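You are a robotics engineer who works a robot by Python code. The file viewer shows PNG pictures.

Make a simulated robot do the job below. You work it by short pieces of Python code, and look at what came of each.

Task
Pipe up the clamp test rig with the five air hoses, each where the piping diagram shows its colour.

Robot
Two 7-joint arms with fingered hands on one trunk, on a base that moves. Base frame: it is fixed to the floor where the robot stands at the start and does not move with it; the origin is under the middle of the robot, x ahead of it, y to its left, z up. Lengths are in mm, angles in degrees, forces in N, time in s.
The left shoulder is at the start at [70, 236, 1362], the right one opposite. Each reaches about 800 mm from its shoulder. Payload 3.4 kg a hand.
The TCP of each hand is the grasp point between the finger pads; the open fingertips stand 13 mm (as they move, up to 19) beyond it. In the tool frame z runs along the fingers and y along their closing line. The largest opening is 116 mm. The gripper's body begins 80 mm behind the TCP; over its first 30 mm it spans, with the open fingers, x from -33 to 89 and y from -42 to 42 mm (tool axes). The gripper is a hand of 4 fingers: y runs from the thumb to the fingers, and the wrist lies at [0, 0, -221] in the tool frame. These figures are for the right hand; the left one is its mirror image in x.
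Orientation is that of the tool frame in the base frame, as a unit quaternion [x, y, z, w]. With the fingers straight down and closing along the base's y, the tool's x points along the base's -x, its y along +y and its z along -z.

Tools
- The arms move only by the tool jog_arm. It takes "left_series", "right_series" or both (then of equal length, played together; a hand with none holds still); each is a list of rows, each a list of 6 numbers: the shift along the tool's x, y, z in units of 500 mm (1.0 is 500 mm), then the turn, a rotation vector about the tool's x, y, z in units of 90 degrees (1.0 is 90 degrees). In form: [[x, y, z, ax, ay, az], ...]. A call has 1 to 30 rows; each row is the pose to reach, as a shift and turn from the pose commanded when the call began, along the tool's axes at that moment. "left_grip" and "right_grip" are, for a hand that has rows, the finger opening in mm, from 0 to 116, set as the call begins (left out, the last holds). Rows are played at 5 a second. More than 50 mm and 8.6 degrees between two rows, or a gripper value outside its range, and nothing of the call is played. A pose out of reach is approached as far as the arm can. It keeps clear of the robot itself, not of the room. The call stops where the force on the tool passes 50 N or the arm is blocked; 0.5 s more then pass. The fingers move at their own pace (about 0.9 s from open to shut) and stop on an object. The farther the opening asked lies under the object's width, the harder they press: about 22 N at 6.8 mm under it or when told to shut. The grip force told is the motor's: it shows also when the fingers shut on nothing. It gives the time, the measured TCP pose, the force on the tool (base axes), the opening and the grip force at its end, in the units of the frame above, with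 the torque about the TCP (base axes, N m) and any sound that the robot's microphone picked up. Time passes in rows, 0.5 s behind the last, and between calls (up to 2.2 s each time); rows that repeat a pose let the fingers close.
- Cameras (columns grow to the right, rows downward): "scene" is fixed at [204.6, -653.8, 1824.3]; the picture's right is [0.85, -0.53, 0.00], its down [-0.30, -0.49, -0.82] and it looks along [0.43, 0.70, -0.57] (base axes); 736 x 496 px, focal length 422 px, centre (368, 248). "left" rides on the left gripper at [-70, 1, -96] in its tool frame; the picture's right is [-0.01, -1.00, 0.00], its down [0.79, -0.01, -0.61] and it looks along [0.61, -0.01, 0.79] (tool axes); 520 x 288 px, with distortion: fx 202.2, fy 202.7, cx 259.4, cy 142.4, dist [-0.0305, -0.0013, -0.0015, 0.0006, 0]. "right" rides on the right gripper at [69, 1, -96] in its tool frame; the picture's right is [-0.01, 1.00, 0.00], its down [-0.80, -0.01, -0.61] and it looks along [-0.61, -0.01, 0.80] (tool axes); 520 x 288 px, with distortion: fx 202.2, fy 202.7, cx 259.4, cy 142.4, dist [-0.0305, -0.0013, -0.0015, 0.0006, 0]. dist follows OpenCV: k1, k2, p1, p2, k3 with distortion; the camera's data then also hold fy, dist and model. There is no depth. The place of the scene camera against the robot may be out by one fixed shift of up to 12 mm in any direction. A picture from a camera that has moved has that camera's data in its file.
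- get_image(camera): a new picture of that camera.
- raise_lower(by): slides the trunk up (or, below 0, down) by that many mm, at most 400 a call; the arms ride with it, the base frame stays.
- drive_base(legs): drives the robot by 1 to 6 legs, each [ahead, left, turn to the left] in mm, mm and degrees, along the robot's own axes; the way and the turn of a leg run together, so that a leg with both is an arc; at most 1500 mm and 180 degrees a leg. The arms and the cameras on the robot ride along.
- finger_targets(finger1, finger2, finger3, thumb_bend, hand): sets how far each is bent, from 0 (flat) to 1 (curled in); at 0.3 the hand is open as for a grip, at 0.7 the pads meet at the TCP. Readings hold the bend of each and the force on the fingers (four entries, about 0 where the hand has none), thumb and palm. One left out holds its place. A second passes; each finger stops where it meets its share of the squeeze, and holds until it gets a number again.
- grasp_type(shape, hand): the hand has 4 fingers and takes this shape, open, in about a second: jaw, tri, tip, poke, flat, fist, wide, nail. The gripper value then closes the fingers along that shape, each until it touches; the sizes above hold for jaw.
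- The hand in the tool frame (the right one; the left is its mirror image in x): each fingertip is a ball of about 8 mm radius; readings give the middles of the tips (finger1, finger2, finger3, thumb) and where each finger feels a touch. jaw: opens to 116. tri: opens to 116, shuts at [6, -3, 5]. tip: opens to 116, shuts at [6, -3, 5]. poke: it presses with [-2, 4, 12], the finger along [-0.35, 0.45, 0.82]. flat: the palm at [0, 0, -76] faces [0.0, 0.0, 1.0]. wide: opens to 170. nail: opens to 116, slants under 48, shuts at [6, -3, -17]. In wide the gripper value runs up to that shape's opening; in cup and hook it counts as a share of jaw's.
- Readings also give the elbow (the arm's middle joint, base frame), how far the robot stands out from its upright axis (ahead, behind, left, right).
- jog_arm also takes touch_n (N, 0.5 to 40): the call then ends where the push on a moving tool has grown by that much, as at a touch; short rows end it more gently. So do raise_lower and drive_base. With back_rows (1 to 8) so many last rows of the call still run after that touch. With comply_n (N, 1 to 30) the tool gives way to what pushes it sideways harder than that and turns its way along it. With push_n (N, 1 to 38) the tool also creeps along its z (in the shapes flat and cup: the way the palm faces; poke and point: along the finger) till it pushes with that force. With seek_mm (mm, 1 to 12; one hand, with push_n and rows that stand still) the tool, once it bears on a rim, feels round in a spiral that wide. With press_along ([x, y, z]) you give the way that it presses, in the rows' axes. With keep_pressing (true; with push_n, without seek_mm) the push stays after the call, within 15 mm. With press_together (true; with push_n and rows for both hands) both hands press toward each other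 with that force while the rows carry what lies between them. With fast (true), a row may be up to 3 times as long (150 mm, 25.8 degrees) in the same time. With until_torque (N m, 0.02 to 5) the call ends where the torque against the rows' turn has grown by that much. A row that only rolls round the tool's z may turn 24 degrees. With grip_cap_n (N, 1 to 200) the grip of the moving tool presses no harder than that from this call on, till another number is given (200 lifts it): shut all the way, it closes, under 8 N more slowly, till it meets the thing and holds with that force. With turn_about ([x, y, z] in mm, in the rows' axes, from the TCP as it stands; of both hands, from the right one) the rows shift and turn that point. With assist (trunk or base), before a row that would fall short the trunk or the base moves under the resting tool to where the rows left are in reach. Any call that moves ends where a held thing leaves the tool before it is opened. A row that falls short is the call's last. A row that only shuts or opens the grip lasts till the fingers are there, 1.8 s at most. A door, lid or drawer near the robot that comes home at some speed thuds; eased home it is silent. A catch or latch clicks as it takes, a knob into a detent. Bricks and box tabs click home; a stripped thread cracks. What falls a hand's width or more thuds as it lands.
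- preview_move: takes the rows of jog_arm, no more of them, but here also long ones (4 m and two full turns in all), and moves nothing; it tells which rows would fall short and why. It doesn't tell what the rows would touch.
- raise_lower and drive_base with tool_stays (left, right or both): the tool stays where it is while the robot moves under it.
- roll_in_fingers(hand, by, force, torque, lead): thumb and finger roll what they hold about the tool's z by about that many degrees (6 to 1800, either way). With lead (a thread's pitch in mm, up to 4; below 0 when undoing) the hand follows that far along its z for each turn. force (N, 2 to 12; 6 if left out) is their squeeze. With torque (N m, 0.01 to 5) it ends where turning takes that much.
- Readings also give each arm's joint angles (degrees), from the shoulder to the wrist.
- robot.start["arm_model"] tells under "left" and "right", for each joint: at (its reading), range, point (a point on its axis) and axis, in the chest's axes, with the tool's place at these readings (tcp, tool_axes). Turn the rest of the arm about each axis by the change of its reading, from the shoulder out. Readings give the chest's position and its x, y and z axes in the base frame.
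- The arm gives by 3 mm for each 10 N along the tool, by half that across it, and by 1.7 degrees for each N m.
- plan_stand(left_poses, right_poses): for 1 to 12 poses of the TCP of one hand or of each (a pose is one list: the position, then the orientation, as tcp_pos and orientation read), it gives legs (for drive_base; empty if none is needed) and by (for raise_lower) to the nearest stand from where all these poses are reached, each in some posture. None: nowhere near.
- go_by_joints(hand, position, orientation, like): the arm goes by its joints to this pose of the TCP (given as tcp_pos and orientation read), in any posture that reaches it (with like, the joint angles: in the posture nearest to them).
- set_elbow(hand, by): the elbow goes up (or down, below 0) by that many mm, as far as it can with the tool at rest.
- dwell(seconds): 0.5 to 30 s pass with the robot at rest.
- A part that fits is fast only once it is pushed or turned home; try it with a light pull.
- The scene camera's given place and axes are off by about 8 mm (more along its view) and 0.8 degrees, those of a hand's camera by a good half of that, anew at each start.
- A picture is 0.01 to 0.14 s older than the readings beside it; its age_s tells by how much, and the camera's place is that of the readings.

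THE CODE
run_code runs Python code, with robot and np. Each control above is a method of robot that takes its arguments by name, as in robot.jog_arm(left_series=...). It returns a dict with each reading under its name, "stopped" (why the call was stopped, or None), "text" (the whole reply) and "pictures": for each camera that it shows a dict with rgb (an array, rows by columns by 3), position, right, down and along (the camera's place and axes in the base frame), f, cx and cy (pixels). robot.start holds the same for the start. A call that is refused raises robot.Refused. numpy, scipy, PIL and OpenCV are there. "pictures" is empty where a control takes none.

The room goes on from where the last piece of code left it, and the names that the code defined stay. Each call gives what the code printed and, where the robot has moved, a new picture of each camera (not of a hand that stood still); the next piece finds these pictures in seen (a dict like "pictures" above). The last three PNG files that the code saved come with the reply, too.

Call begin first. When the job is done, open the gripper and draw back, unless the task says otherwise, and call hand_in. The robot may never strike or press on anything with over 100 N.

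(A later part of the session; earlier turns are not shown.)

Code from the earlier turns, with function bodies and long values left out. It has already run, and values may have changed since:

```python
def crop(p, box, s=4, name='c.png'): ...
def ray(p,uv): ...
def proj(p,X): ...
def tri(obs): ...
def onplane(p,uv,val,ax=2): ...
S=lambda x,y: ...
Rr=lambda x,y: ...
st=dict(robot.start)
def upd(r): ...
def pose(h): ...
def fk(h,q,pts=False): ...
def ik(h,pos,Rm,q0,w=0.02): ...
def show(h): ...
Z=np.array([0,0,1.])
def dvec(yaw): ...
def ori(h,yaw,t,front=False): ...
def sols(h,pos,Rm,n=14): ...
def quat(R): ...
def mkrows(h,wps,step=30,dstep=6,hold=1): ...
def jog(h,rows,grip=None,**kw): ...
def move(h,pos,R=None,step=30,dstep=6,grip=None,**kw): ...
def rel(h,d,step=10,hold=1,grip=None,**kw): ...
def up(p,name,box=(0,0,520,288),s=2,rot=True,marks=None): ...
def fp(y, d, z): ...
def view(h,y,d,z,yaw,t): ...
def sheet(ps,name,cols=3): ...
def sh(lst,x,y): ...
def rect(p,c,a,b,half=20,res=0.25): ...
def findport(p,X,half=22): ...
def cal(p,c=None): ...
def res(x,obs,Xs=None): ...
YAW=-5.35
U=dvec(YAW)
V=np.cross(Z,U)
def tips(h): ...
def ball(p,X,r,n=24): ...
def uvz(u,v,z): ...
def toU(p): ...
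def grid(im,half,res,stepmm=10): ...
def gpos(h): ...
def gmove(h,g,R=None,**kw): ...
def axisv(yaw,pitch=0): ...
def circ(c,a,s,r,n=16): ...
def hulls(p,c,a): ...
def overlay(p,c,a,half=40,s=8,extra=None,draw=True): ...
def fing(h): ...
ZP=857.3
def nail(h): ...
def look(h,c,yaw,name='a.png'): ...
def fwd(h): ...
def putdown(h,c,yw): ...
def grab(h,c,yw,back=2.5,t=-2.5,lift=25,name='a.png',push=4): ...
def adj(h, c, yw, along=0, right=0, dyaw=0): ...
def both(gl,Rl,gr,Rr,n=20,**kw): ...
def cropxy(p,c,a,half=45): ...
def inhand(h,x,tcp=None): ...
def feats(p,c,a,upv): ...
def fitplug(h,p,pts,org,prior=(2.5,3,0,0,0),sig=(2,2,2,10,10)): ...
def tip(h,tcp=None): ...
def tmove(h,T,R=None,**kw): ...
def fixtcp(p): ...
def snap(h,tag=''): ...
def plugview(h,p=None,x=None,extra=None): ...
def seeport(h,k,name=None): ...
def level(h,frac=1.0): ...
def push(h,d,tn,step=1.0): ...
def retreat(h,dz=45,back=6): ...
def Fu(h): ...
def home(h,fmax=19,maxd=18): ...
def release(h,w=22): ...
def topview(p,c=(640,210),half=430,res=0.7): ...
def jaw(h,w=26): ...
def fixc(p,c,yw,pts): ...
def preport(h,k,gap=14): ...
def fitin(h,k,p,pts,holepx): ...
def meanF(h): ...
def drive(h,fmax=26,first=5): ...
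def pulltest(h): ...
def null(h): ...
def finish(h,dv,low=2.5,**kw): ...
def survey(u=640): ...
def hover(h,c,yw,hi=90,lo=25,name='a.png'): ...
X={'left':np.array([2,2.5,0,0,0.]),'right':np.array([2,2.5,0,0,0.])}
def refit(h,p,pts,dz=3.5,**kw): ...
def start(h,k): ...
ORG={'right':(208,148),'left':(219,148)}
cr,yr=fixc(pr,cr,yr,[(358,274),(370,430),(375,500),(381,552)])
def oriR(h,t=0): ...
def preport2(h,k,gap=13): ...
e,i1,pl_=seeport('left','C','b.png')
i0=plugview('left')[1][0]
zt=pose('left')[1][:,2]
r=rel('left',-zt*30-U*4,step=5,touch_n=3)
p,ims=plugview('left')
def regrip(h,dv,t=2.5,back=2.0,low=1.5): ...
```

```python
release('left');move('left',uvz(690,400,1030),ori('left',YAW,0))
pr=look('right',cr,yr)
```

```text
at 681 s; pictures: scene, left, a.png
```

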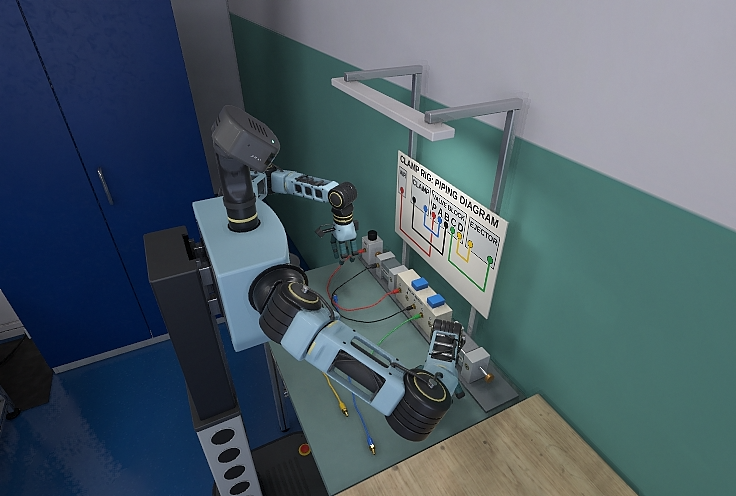

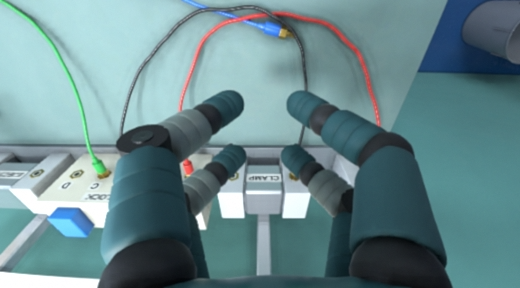

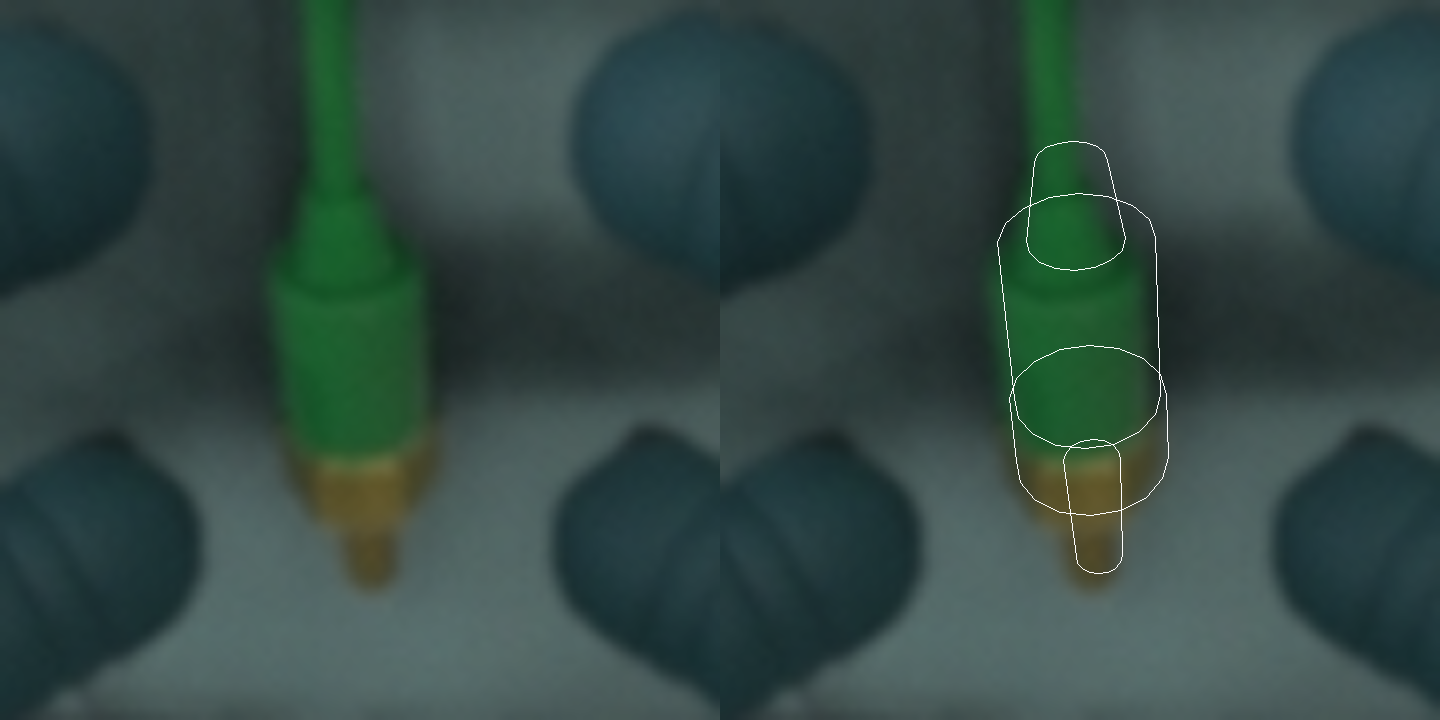

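```python
cr,yr=fixc(pr,cr,yr,[(347,305),(360,463),(365,530),(371,585)])
grab('right',cr,yr,name='c.png',lift=15,back=1,push=7)
if min(st['right_finger forces'][1:3])>2:
    gmove('right',uvz(788,-72,917),oriR('right',-2),step=15,dstep=5)
fing('right');print(st.get('right_touch'))
X['right']=np.array([2,2.5,0,0,0.])
pr,i2=plugview('right');sheet(i2,'a.png',2)
```

```text
plug [768.5 -75.6 857.3] yaw 6.9 res [ 0.1  0.3 -0.1  0.3 -0.1 -0.   0.1 -0.7]
STOPPED: stopped in row 5 (right hand): the force on the tool changed by as much as was asked; the commanded pose now lies on the row's line, as far along as the tool got
touch [766.  -77.2 860.7] want [767.5 -75.8 857.3]
right w 0.0 gf 21.9 ff [0.0, 20.9, 21.9, 0.0, 0.1, 0.0] tips [[18.9, 7.0, -18.2], [-19.2, 11.1, -19.1], [-18.8, -11.0, -19.0], [18.7, -4.8, -17.8]] F [0.1, 0.4, 7.8]
right w 0.0 gf 21.6 ff [0.0, 18.5, 18.6, 0.0, 0.0, 0.0] tips [[18.9, 7.0, -18.2], [-19.2, 11.1, -19.1], [-18.8, -11.0, -19.0], [18.7, -4.8, -17.8]] F [-0.3, 0.3, -1.2]
[None, [-18.9, 6.1, -18.0], [-18.8, -6.4, -17.4], None]
right w 0.0 gf 21.6 ff [0.0, 18.2, 18.6, 0.0, 0.0, 0.1] tips [[18.9, 7.0, -18.2], [-19.2, 11.1, -19.1], [-18.8, -11.0, -19.0], [18.7, -4.8, -17.8]] F [-0.7, -0.6, -0.7]
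[None, [-19.0, 5.9, -18.3], [-19.1, -5.9, -17.8], None]
at 690 s; pictures: scene, right, c.png, a.png
```

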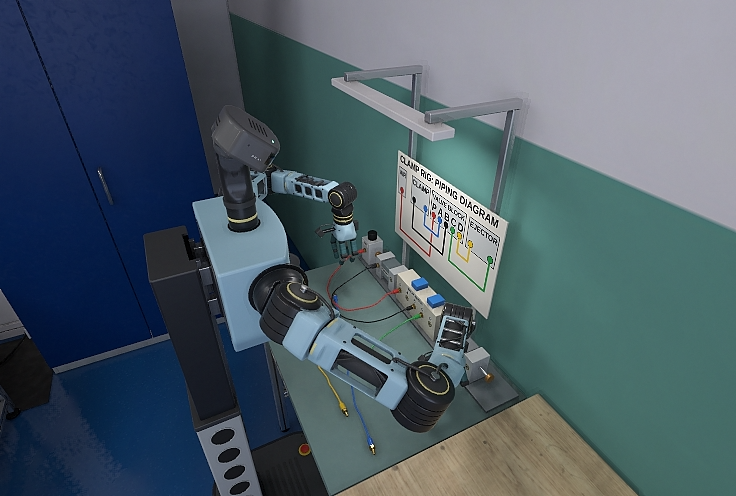

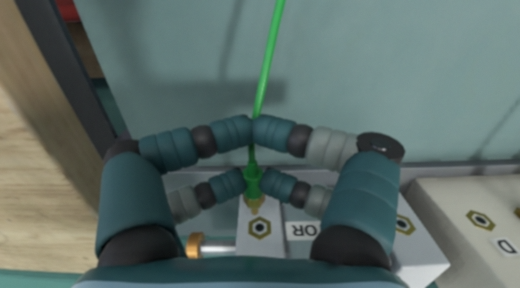

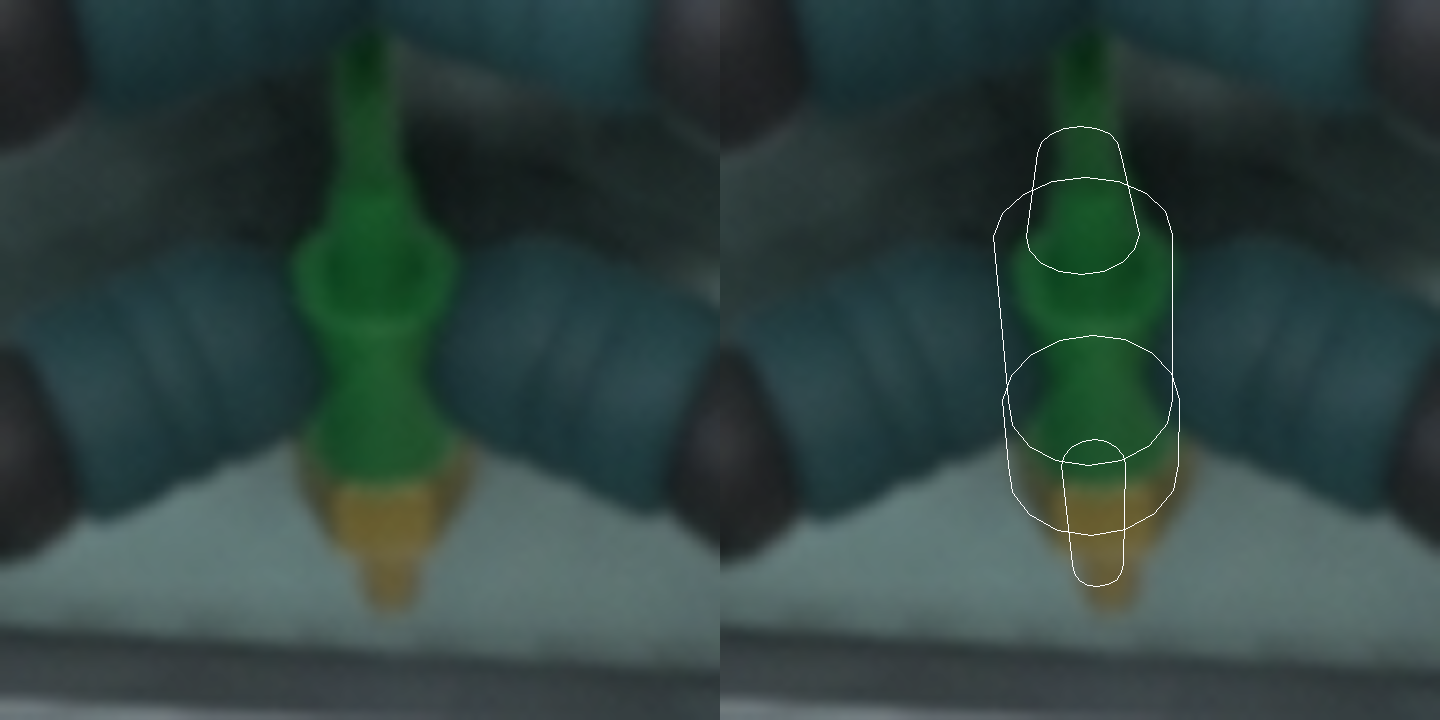

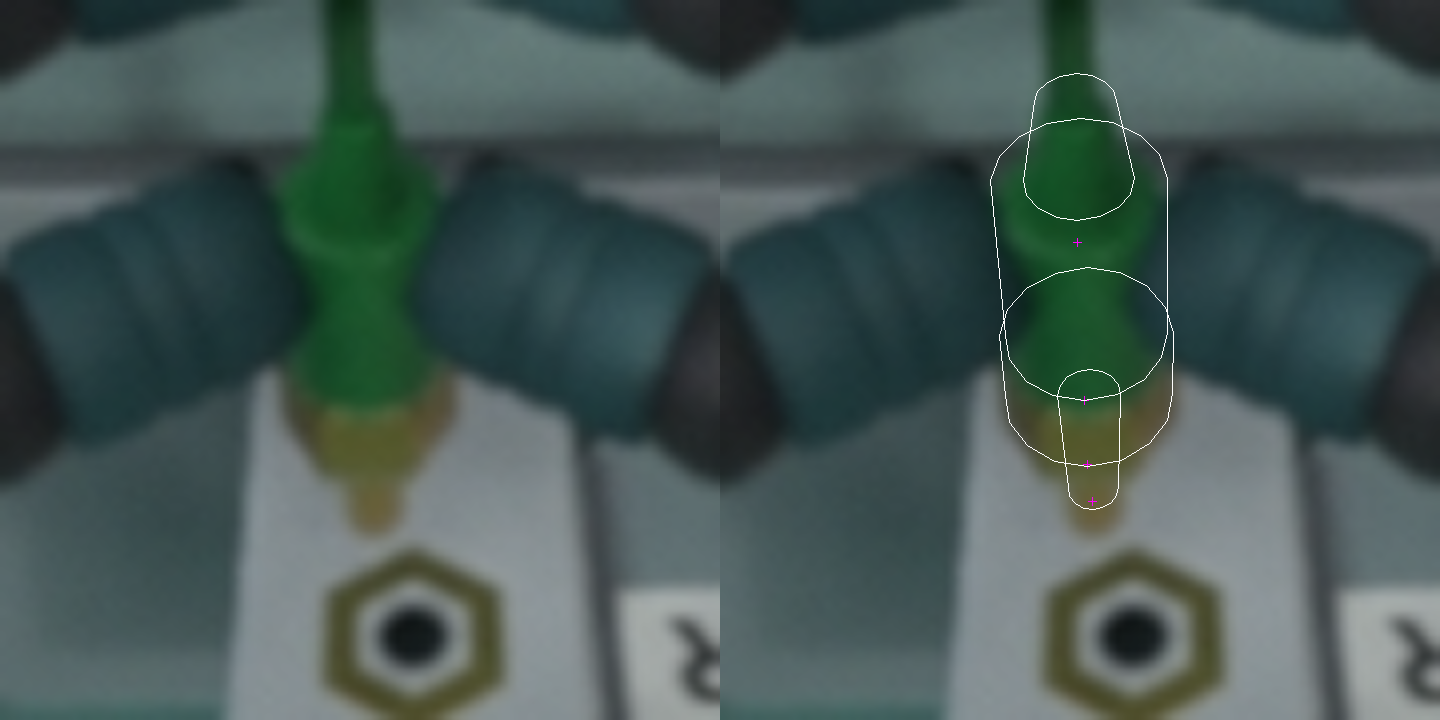

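```python
def strong(h): return min(st[h+'_finger forces'][1:3])>13
def start(h,k):
    s0=strong(h)
    e,i1,p=seeport(h,k)
    for it in range(3):
        rel(h,V*e[1]+Z*e[2]+U*(e[0]-5.5 if it==0 else 0),step=1.5,touch_n=2)
        e,i1,p=seeport(h,k)
        if s0 and not strong(h):
            print('grip eased; refit');sheet(i1,'a.png',2);return False
        if np.hypot(*e[1:])<1.0: break
    else:
        print('not lined up');sheet(i1,'a.png',2);return False
    g0=gpos(h)@U+e[0];print('G at face contact',g0)
    r=push(h,e[0]+7,4,step=1.5 if s0 else 1)
    ims=[i1[1],plugview(h)[1][0]]
    print('depth',gpos(h)@U-g0)
    if gpos(h)@U-g0<2.5: print('not in?');sheet(ims,'a.png',2);return False
    for i in range(4):
        push(h,2,6);print('depth',gpos(h)@U-g0)
        if Fu(h)>5.8 or gpos(h)@U-g0>8.5 or min(st[h+'_finger forces'][1:3])<1.3: break
    ims.append(plugview(h)[1][0]);sheet(ims,'a.png',2);return True
refit('right',pr,[(358,252),(367,414),(371,484),(375,531)],dz=1.5)
preport2('right','EJR')
if strong('right'): ok=start('right','EJR')
else: e,i1,pr=seeport('right','EJR','a.png')
fing('right')
```

```text
right s,dz,dy,pitch(down+),yaw [ 2.7  1.7  0.2 -3.1  0.3] res [ 0.  -0.3 -0.   0.4 -0.1  0.1  0.1 -0.3] sd [1.5 1.3 0.2 0.8 0.5]
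right w 0.0 gf 22.0 ff [0.1, 18.1, 18.5, 0.0, 0.1, 0.0] tips [[18.9, 7.0, -18.2], [-19.2, 11.1, -19.1], [-18.8, -11.0, -19.0], [18.7, -4.8, -17.8]] F [-0.4, 0.6, 0.0]
right EJR score 0.93 seen-map [ 0.   0.5 -0. ] port-tip [12.5  1.3  0.5] axis [0.  0.1]
right EJR score 0.85 seen-map [-0.   0.8 -1.2] port-tip [ 6.  -0.5 -0.7] axis [-0.  0.]
G at face contact 811.8551688880914
STOPPED: stopped in row 10 (right hand): the force on the tool changed by as much as was asked; the commanded pose now lies on the row's line, as far along as the tool got
F(uvz) [-3.1 -0.8  1.2] G [816.6 -67.4 915. ] ff [0.0, 17.8, 18.9, 0.1, 0.0, 0.0] gf 22.7
depth 4.767345397027498
F(uvz) [-4.9  0.1 -0.3] G [816.1 -67.5 914.8] ff [0.1, 18.0, 18.3, 0.0, 0.0, 0.0] gf 22.3
depth 4.278847490362637
F(uvz) [-4.1 -0.7 -0.3] G [820.2 -68.8 915.5] ff [0.0, 17.9, 18.2, 0.1, 0.1, 0.0] gf 22.2
depth 8.320365087344612
F(uvz) [-7.   0.5 -0.1] G [820.1 -68.7 916.2] ff [0.0, 17.7, 18.4, 0.1, 0.0, 0.0] gf 21.8
depth 8.211476767705449
right w 0.0 gf 21.8 ff [0.0, 17.7, 18.4, 0.1, 0.0, 0.0] tips [[18.9, 7.0, -18.2], [-19.2, 11.1, -19.1], [-18.8, -11.0, -19.0], [18.7, -4.8, -17.8]] F [-6.9, 1.1, -0.1]
at 699 s; pictures: scene, right, a.png
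```

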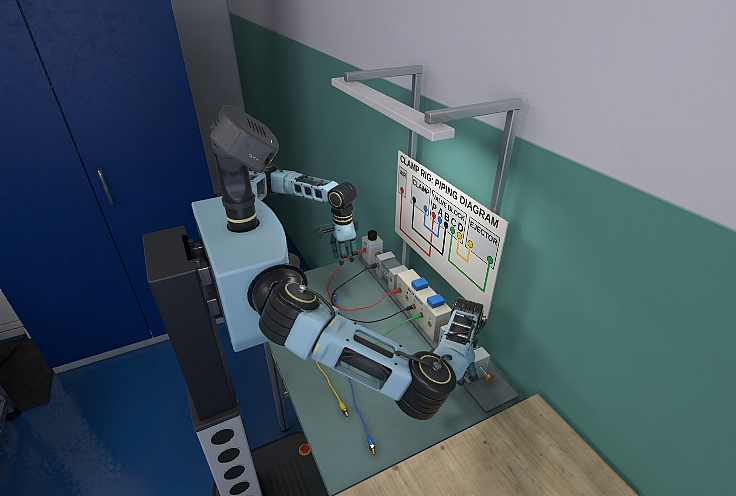

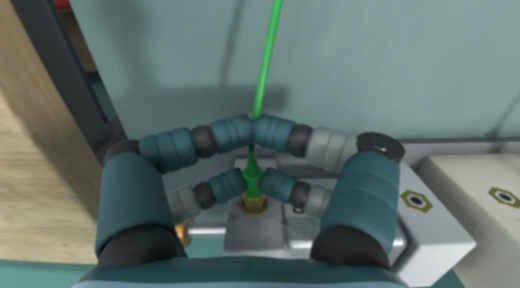

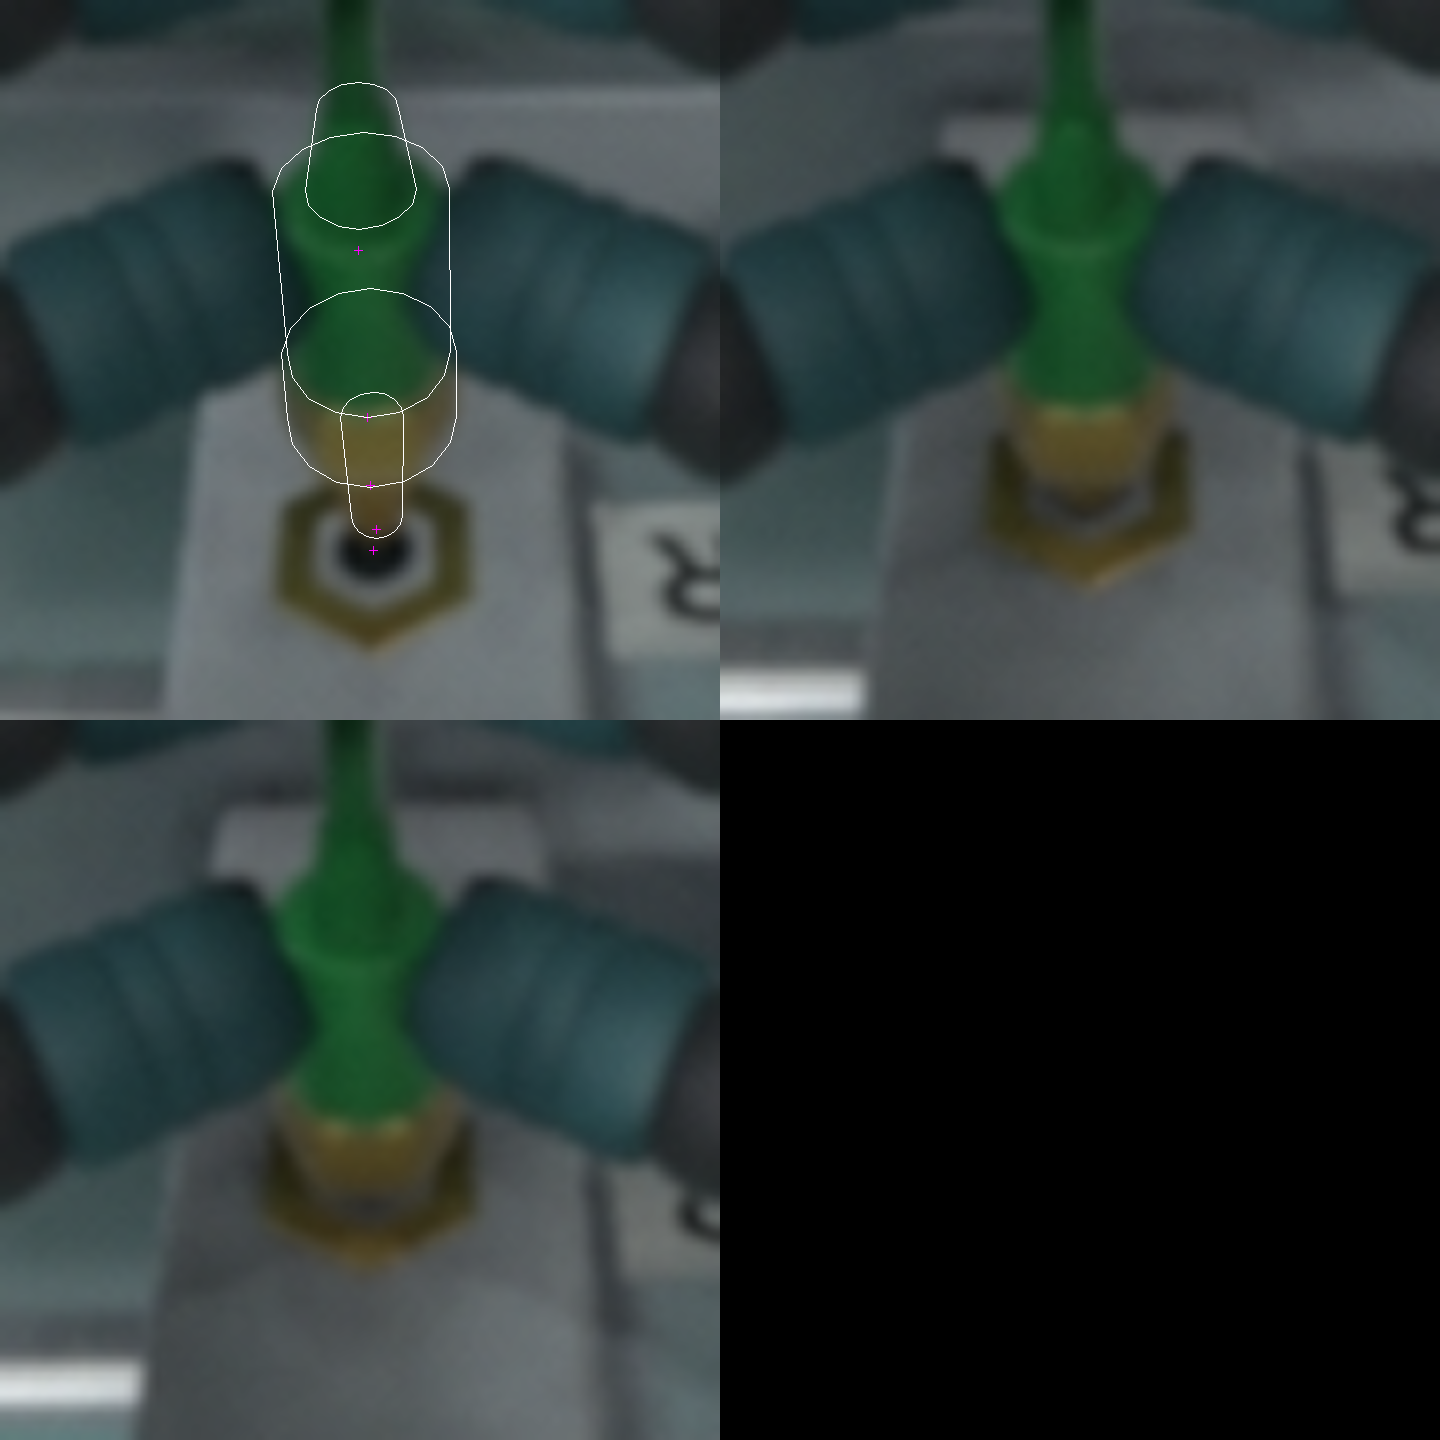

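```python
ok=drive('right',fmax=19,first=2);ims=[plugview('right')[1][0]]
if ok: ims.append(pulltest('right'))
sheet(ims,'a.png',2)
```

```text
F(uvz) [-9.8 -0.   0.5] G [821.  -68.3 915.3] ff [0.1, 17.8, 18.5, 0.0, 0.1, 0.0] gf 22.6
F(uvz) [-13.    0.3   0.7] G [822.3 -68.5 913.9] ff [0.1, 17.9, 19.2, 0.0, 0.1, 0.0] gf 22.1
  >> heard: snap
F(uvz) [-9.9 -0.2 -0.4] G [824.2 -67.9 915.3] ff [0.0, 17.4, 18.7, 0.0, 0.1, 0.1] gf 21.6
F(uvz) [-10.3   0.    1. ] G [825.4 -69.5 914.1] ff [0.0, 18.0, 18.3, 0.0, 0.1, 0.0] gf 22.1
F(uvz) [-15.3  -0.   -0.2] G [825.7 -69.5 914.3] ff [0.1, 17.0, 17.7, 0.1, 0.1, 0.0] gf 22.0
F(uvz) [-19.8   1.2  -1.3] G [826.9 -68.2 915.3] ff [0.0, 16.4, 17.2, 0.0, 0.0, 0.0] gf 21.6
snap True
F(uvz) [-11.6  -0.7  -0.2] G [826.4 -68.1 915.3] ff [0.1, 16.8, 17.7, 0.0, 0.0, 0.1] gf 22.5
F(uvz) [ 1.9 -1.8  1.3] G [825.6 -68.5 914.3] ff [0.0, 17.7, 18.8, 0.0, 0.0, 0.1] gf 22.1
F(uvz) [ 5.9 -0.6  0.9] G [825.2 -68.5 914.3] ff [0.1, 17.6, 18.5, 0.0, 0.0, 0.1] gf 22.1
F(uvz) [ 2.3 -0.5  1.5] G [825.4 -68.7 914.5] ff [0.1, 9.7, 9.4, 0.0, 0.0, 0.0] gf 12.6
at 710 s; pictures: scene, right, a.png
```

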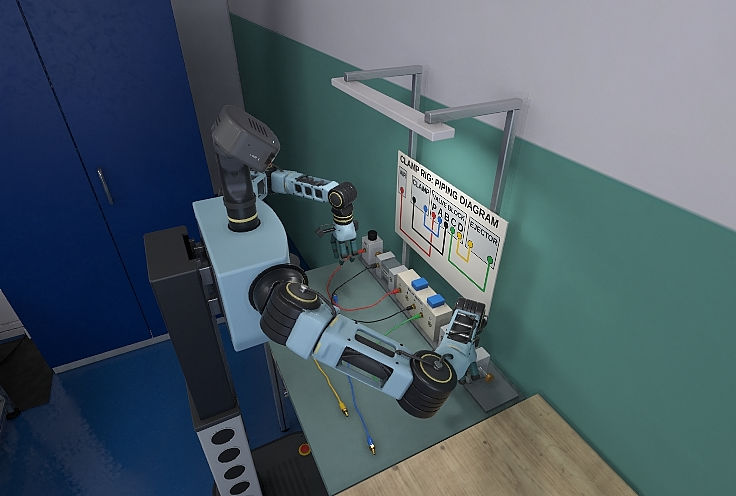

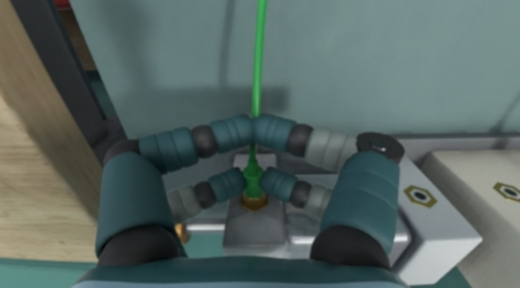

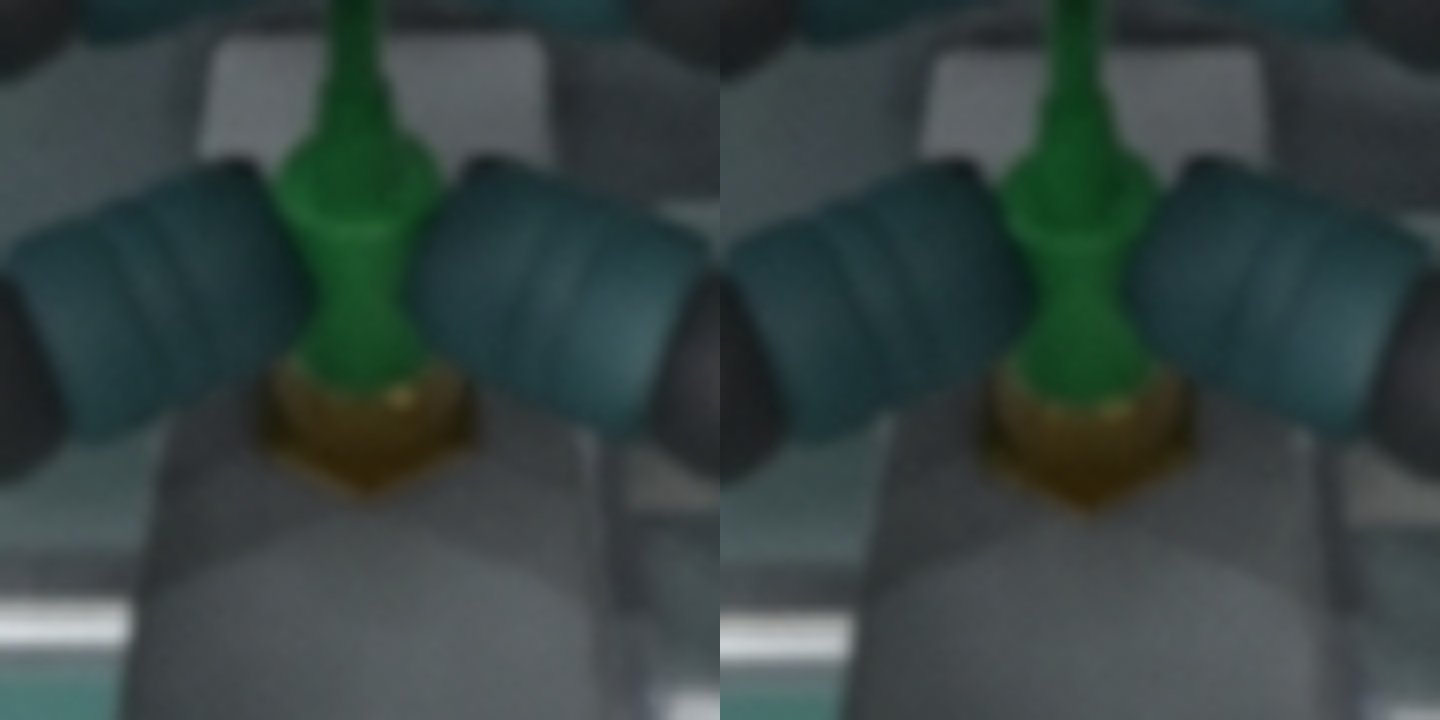

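```python
release('right');move('right',uvz(700,0,1040),ori('right',YAW,0))
r=upd(robot.drive_base(legs=[[-100,0,0]]));print(r['stopped'],st['robot x, y, heading'],toU(np.array(st['chest position'])))
a,b=survey(590);show('left');show('right')
```

```text
None [230.1, 155.8, -4.7] [ 221.8  177.  1282.5]
left p [ 624.4  365.  1060.2] z [-0.418, 0.044, -0.907] x [0.903, -0.087, -0.421] F [0.2, -0.5, -0.6] w 115.3 gf 0.1 q [74.0, 56.0, -75.0, 106.0, 101.0, -111.0, -38.0] elb [509.0, 580.0, 1242.0] stop None
right p [ 593.7    5.7 1059.3] z [-0.42, 0.041, -0.906] x [-0.903, 0.083, 0.422] F [0.1, 1.5, 0.4] w 115.8 gf 0.2 q [80.0, 37.0, -82.0, 102.0, 106.0, -104.0, -23.0] elb [501.0, -247.0, 1249.0] stop None
at 722 s; pictures: scene, right, left, a.png
```

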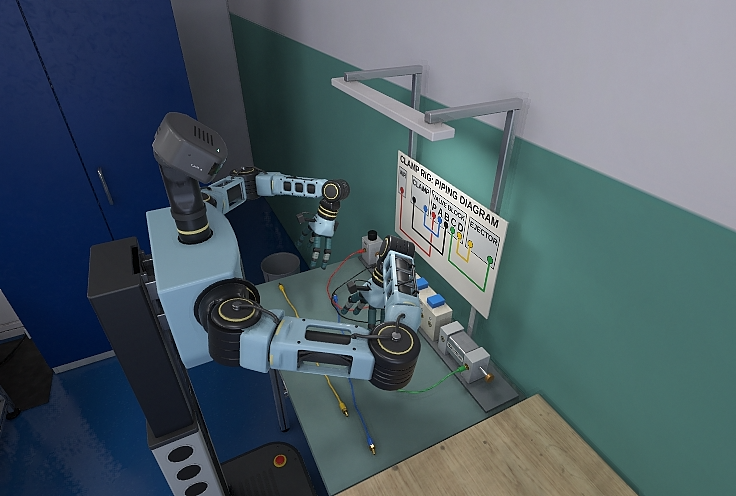

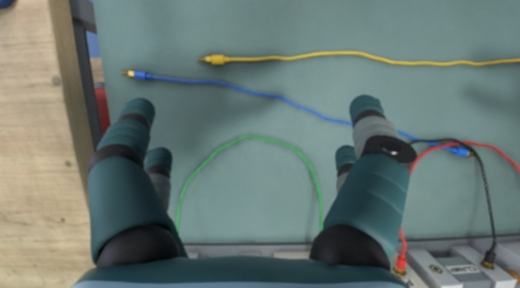

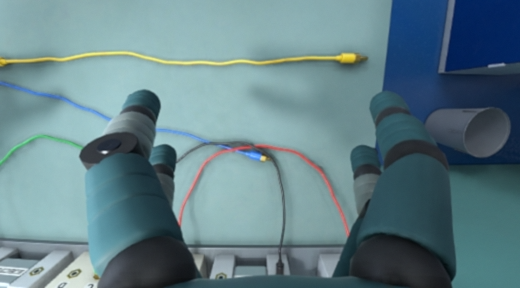

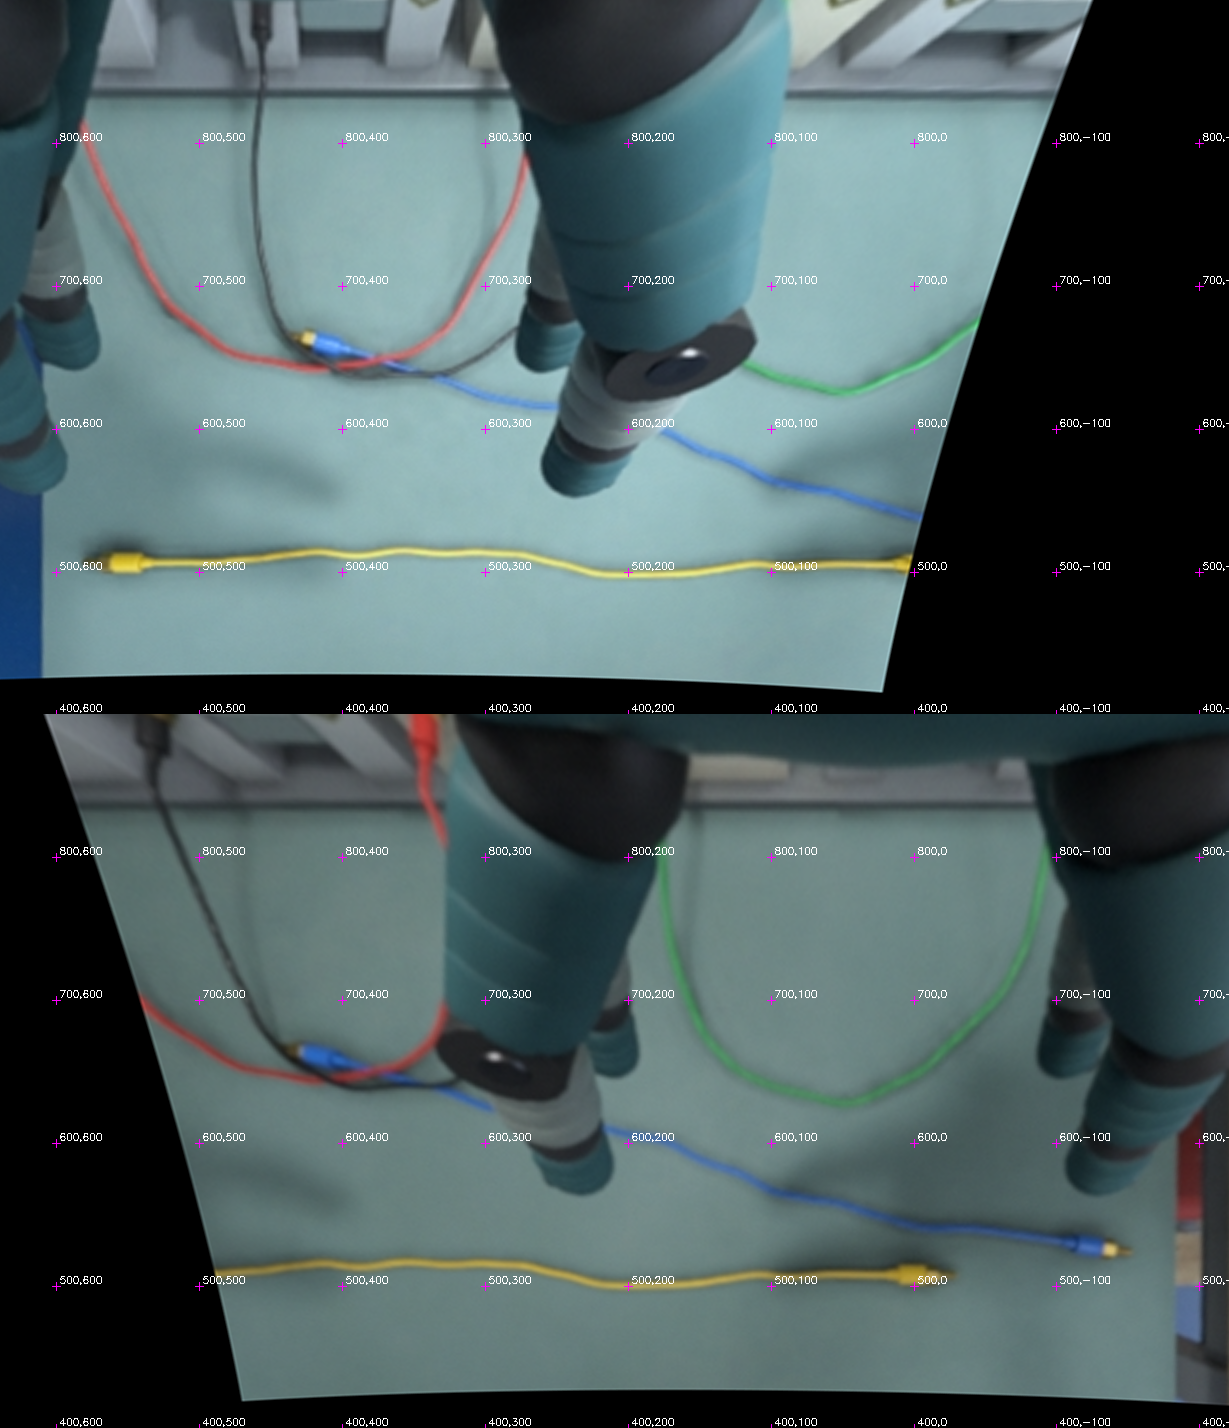

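```python
move('right',uvz(560,-80,1010),ori('right',YAW-50,0));nail('right')
ORG={'right':(208,148),'left':(219,148)}
cr=uvz(528,-123,ZP);yr=YAW-97
pr=hover('right',cr,yr,name='a.png')
```

```text
right p [ 519.2 -155.1  863.9] z [0.0, 0.0, -1.0] x [0.211, 0.977, 0.0] F [-0.3, 0.1, 0.0] w 25.3 gf 0.1 q [56.0, 76.0, -97.0, 126.0, 58.0, -64.0, 65.0] elb [334.0, -350.0, 1233.0] stop None
at 732 s; pictures: scene, right, a.png
```

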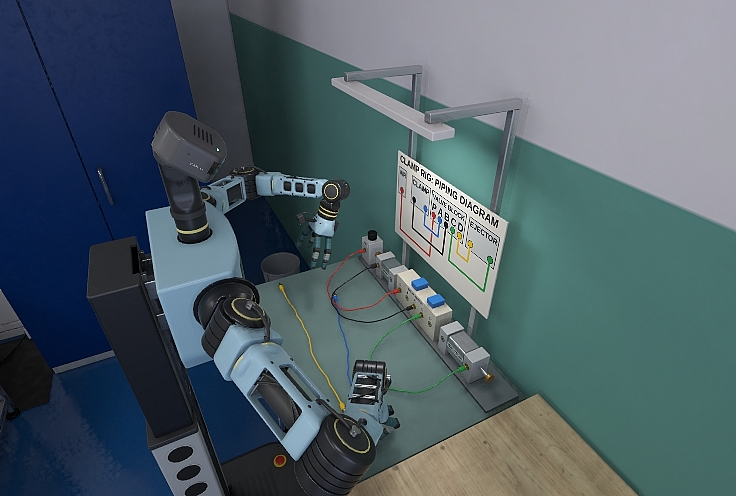

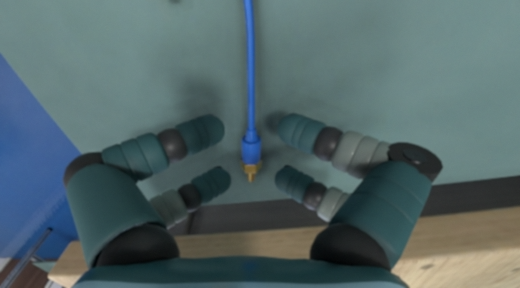

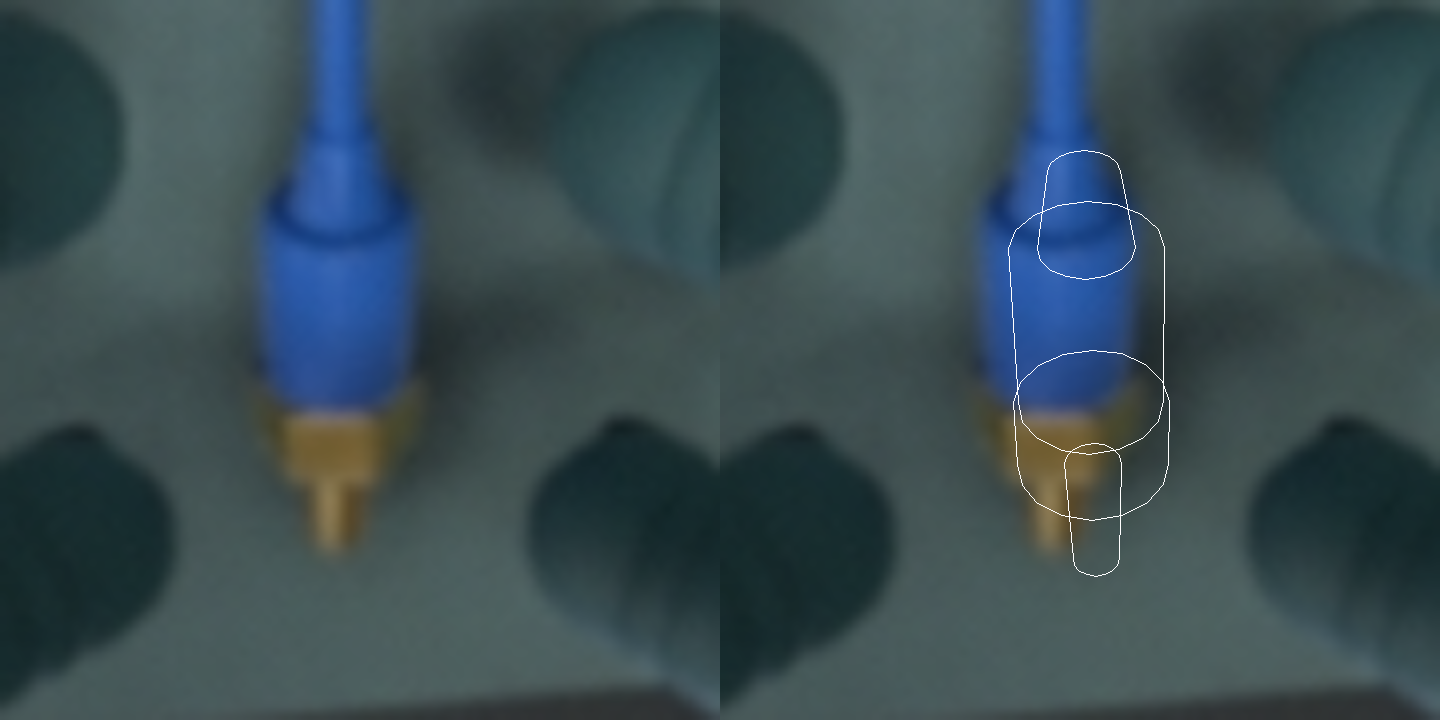

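```python
cr,yr=fixc(pr,cr,yr,[(338,250),(336,413),(336,482),(336,545)])
grab('right',cr,yr,name='c.png',lift=15,back=1.5,push=7)
move('left',uvz(590,330,1020),ori('left',YAW,-15))
ims=[]
if min(st['right_finger forces'][1:3])>2:
    for g in [(532,-140,925),(550,-195,965),(580,-270,1000)]:
        r=gmove('right',uvz(*g),ori('right',YAW-92,3),step=10);fing('right');ims.append(snap('left'))
        if r['stopped'] or abs(st['right_wrist_force'][1])>3: break
sheet(ims,'b.png',2)
a=cal(ims[-1]);sheet([topview(a)],'a.png',1);show('right')
```

```text
plug [ 526.2 -118.2  857.3] yaw -99.5 res [-0.   0.2  0.   0.4 -0.1  0.1  0.  -1. ]
STOPPED: stopped in row 5 (right hand): the force on the tool changed by as much as was asked; the commanded pose now lies on the row's line, as far along as the tool got
touch [ 526.3 -115.8  860.7] want [ 526.4 -116.7  857.3]
right w 0.1 gf 22.0 ff [0.0, 21.8, 21.3, 0.1, 0.1, 0.1] tips [[18.8, 6.7, -17.7], [-18.1, 11.2, -18.8], [-19.0, -10.3, -19.1], [19.3, -4.6, -18.5]] F [-1.1, -0.4, 7.3]
right w 0.1 gf 21.8 ff [0.1, 18.3, 18.3, 0.0, 0.0, 0.1] tips [[18.8, 6.7, -17.7], [-18.1, 11.2, -18.8], [-19.0, -10.3, -19.1], [19.3, -4.6, -18.5]] F [-0.1, 0.3, -0.9]
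[None, [-18.2, 6.2, -17.7], [-19.1, -5.9, -18.0], None]
right w 0.1 gf 22.6 ff [0.0, 17.2, 17.1, 0.1, 0.1, 0.1] tips [[18.8, 6.7, -17.7], [-18.1, 11.2, -18.8], [-19.0, -10.3, -19.1], [19.3, -4.6, -18.5]] F [-0.9, 0.5, -0.2]
right w 0.1 gf 8.4 ff [0.1, 5.3, 5.4, 0.1, 0.1, 0.0] tips [[19.2, 6.0, -16.9], [-18.5, 12.5, -17.4], [-19.6, -11.2, -18.1], [19.3, -4.7, -17.9]] F [-0.2, 0.6, -0.4]
right w 0.1 gf 4.7 ff [0.0, 3.3, 3.5, 0.1, 0.0, 0.0] tips [[19.2, 6.0, -16.9], [-18.5, 12.5, -17.4], [-19.3, -12.1, -17.9], [19.3, -4.7, -17.9]] F [-0.6, -0.4, 0.0]
right p [ 554.4 -305.   978.5] z [-0.003, -0.051, -0.999] x [0.123, 0.991, -0.051] F [-0.6, -0.4, 0.0] w 0.1 gf 4.7 q [65.0, 94.0, -82.0, 117.0, 81.0, -76.0, 27.0] elb [267.0, -360.0, 1284.0] stop None
at 750 s; pictures: scene, right, left, c.png, b.png, a.png
```

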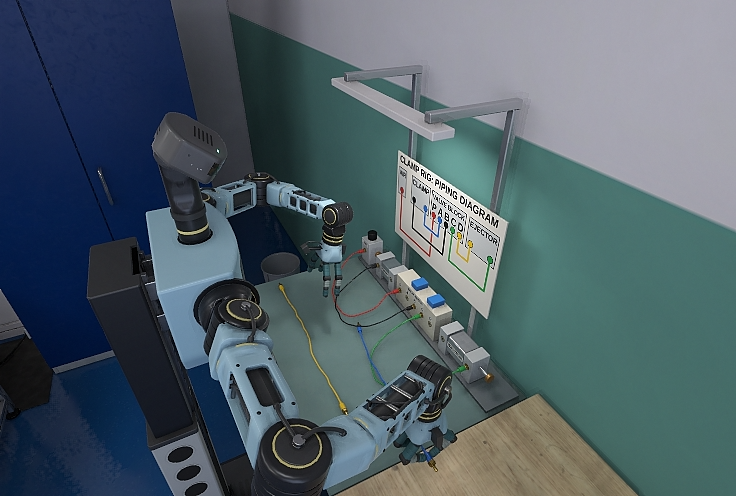

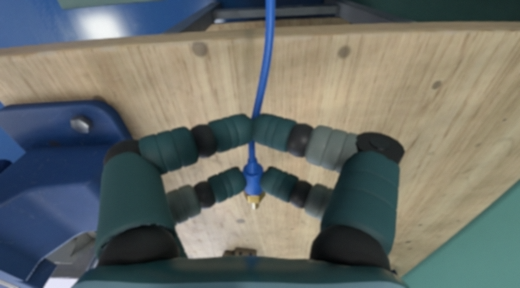

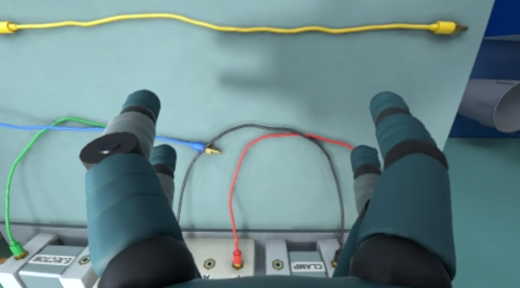

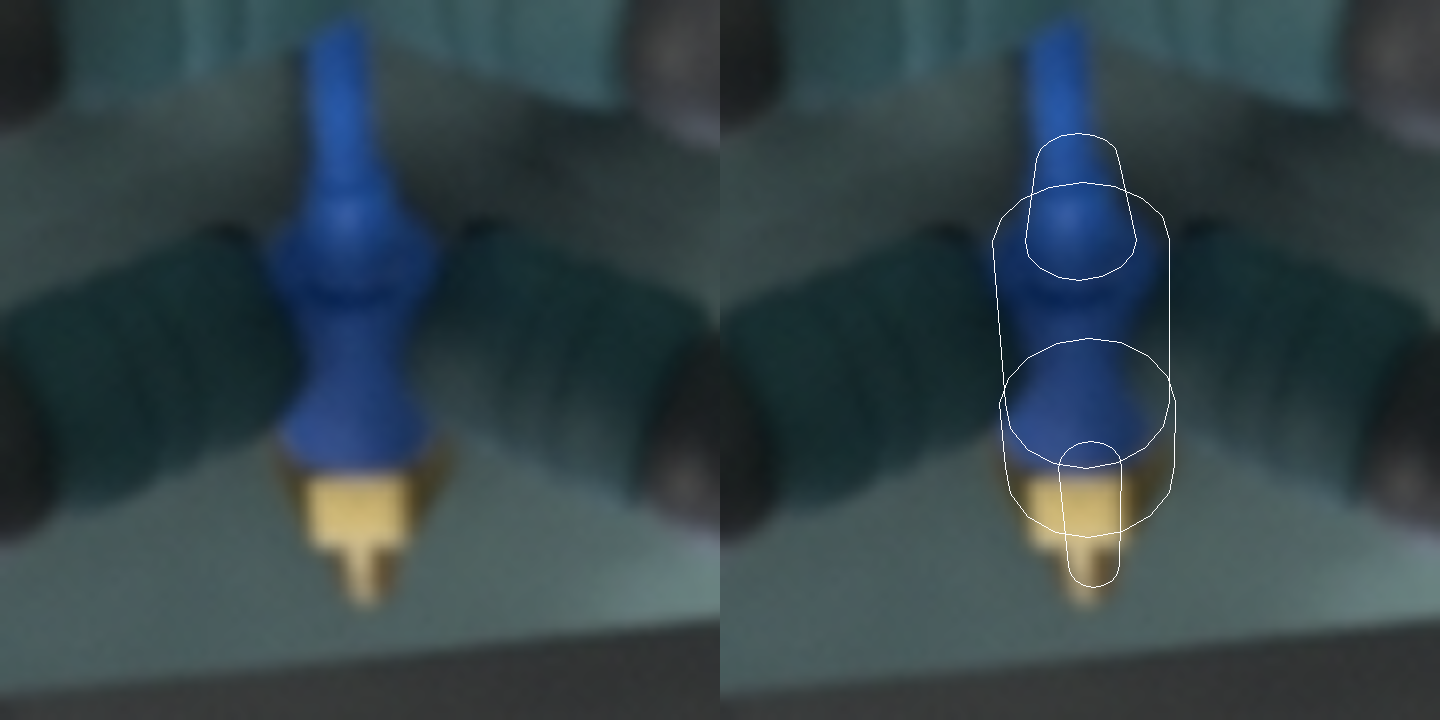

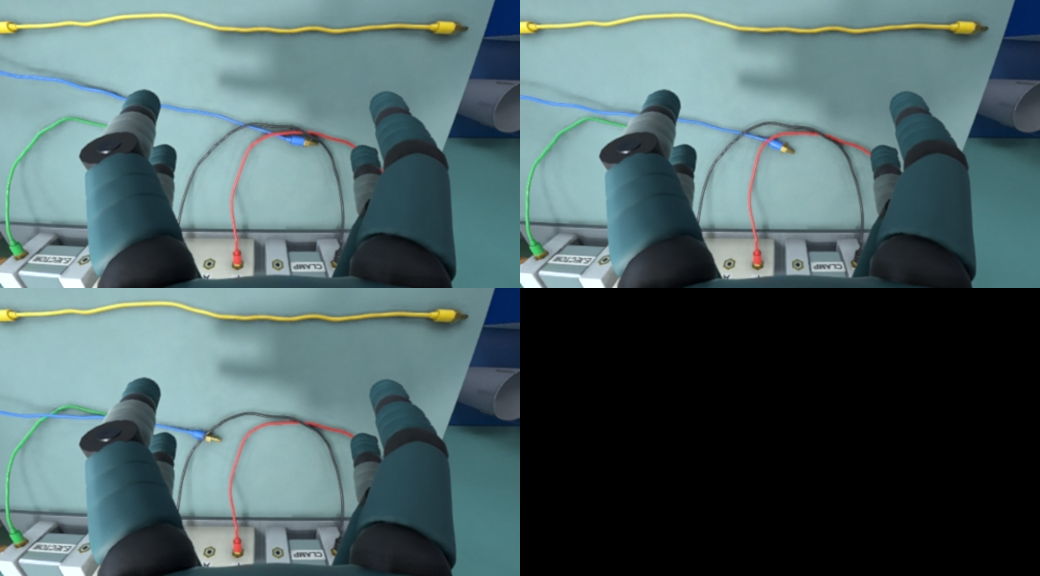

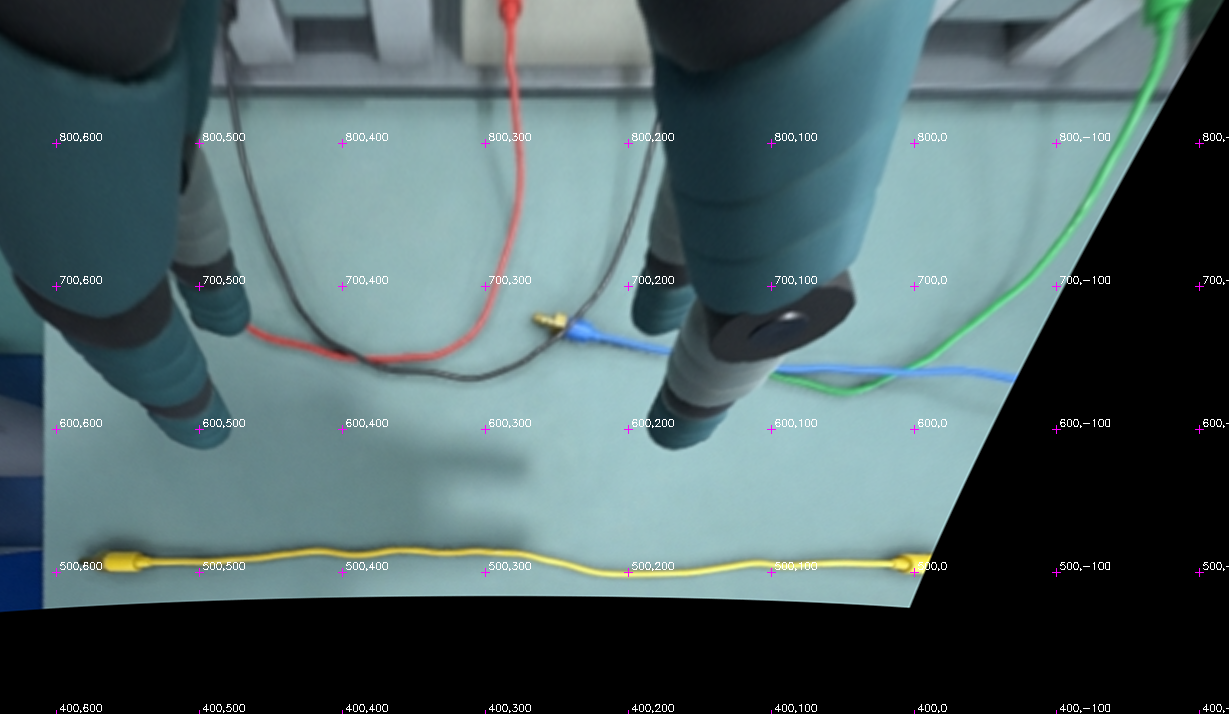

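```python
gmove('right',uvz(585,-316,1012),ori('right',YAW-92,3),step=8);fing('right');show('right')
move('left',uvz(630,195,980),ori('left',YAW,-10))
a=cal(snap('left'));sheet([grid(rect(a,uvz(650,190,ZP),-V,-U,100,0.25),100,0.25)],'a.png',1)
```

```text
right w 0.1 gf 5.0 ff [0.0, 3.3, 3.4, 0.0, 0.0, 0.0] tips [[19.2, 6.0, -16.9], [-18.5, 12.5, -17.4], [-19.3, -12.1, -17.9], [19.3, -4.7, -17.9]] F [-0.5, -0.1, 0.1]
right p [ 554.6 -350.4  993.5] z [-0.012, -0.053, -0.999] x [0.131, 0.99, -0.054] F [-0.5, -0.1, 0.1] w 0.1 gf 5.0 q [66.0, 96.0, -80.0, 110.0, 85.0, -78.0, 18.0] elb [260.0, -360.0, 1289.0] stop None
at 754 s; pictures: scene, right, left, a.png
```

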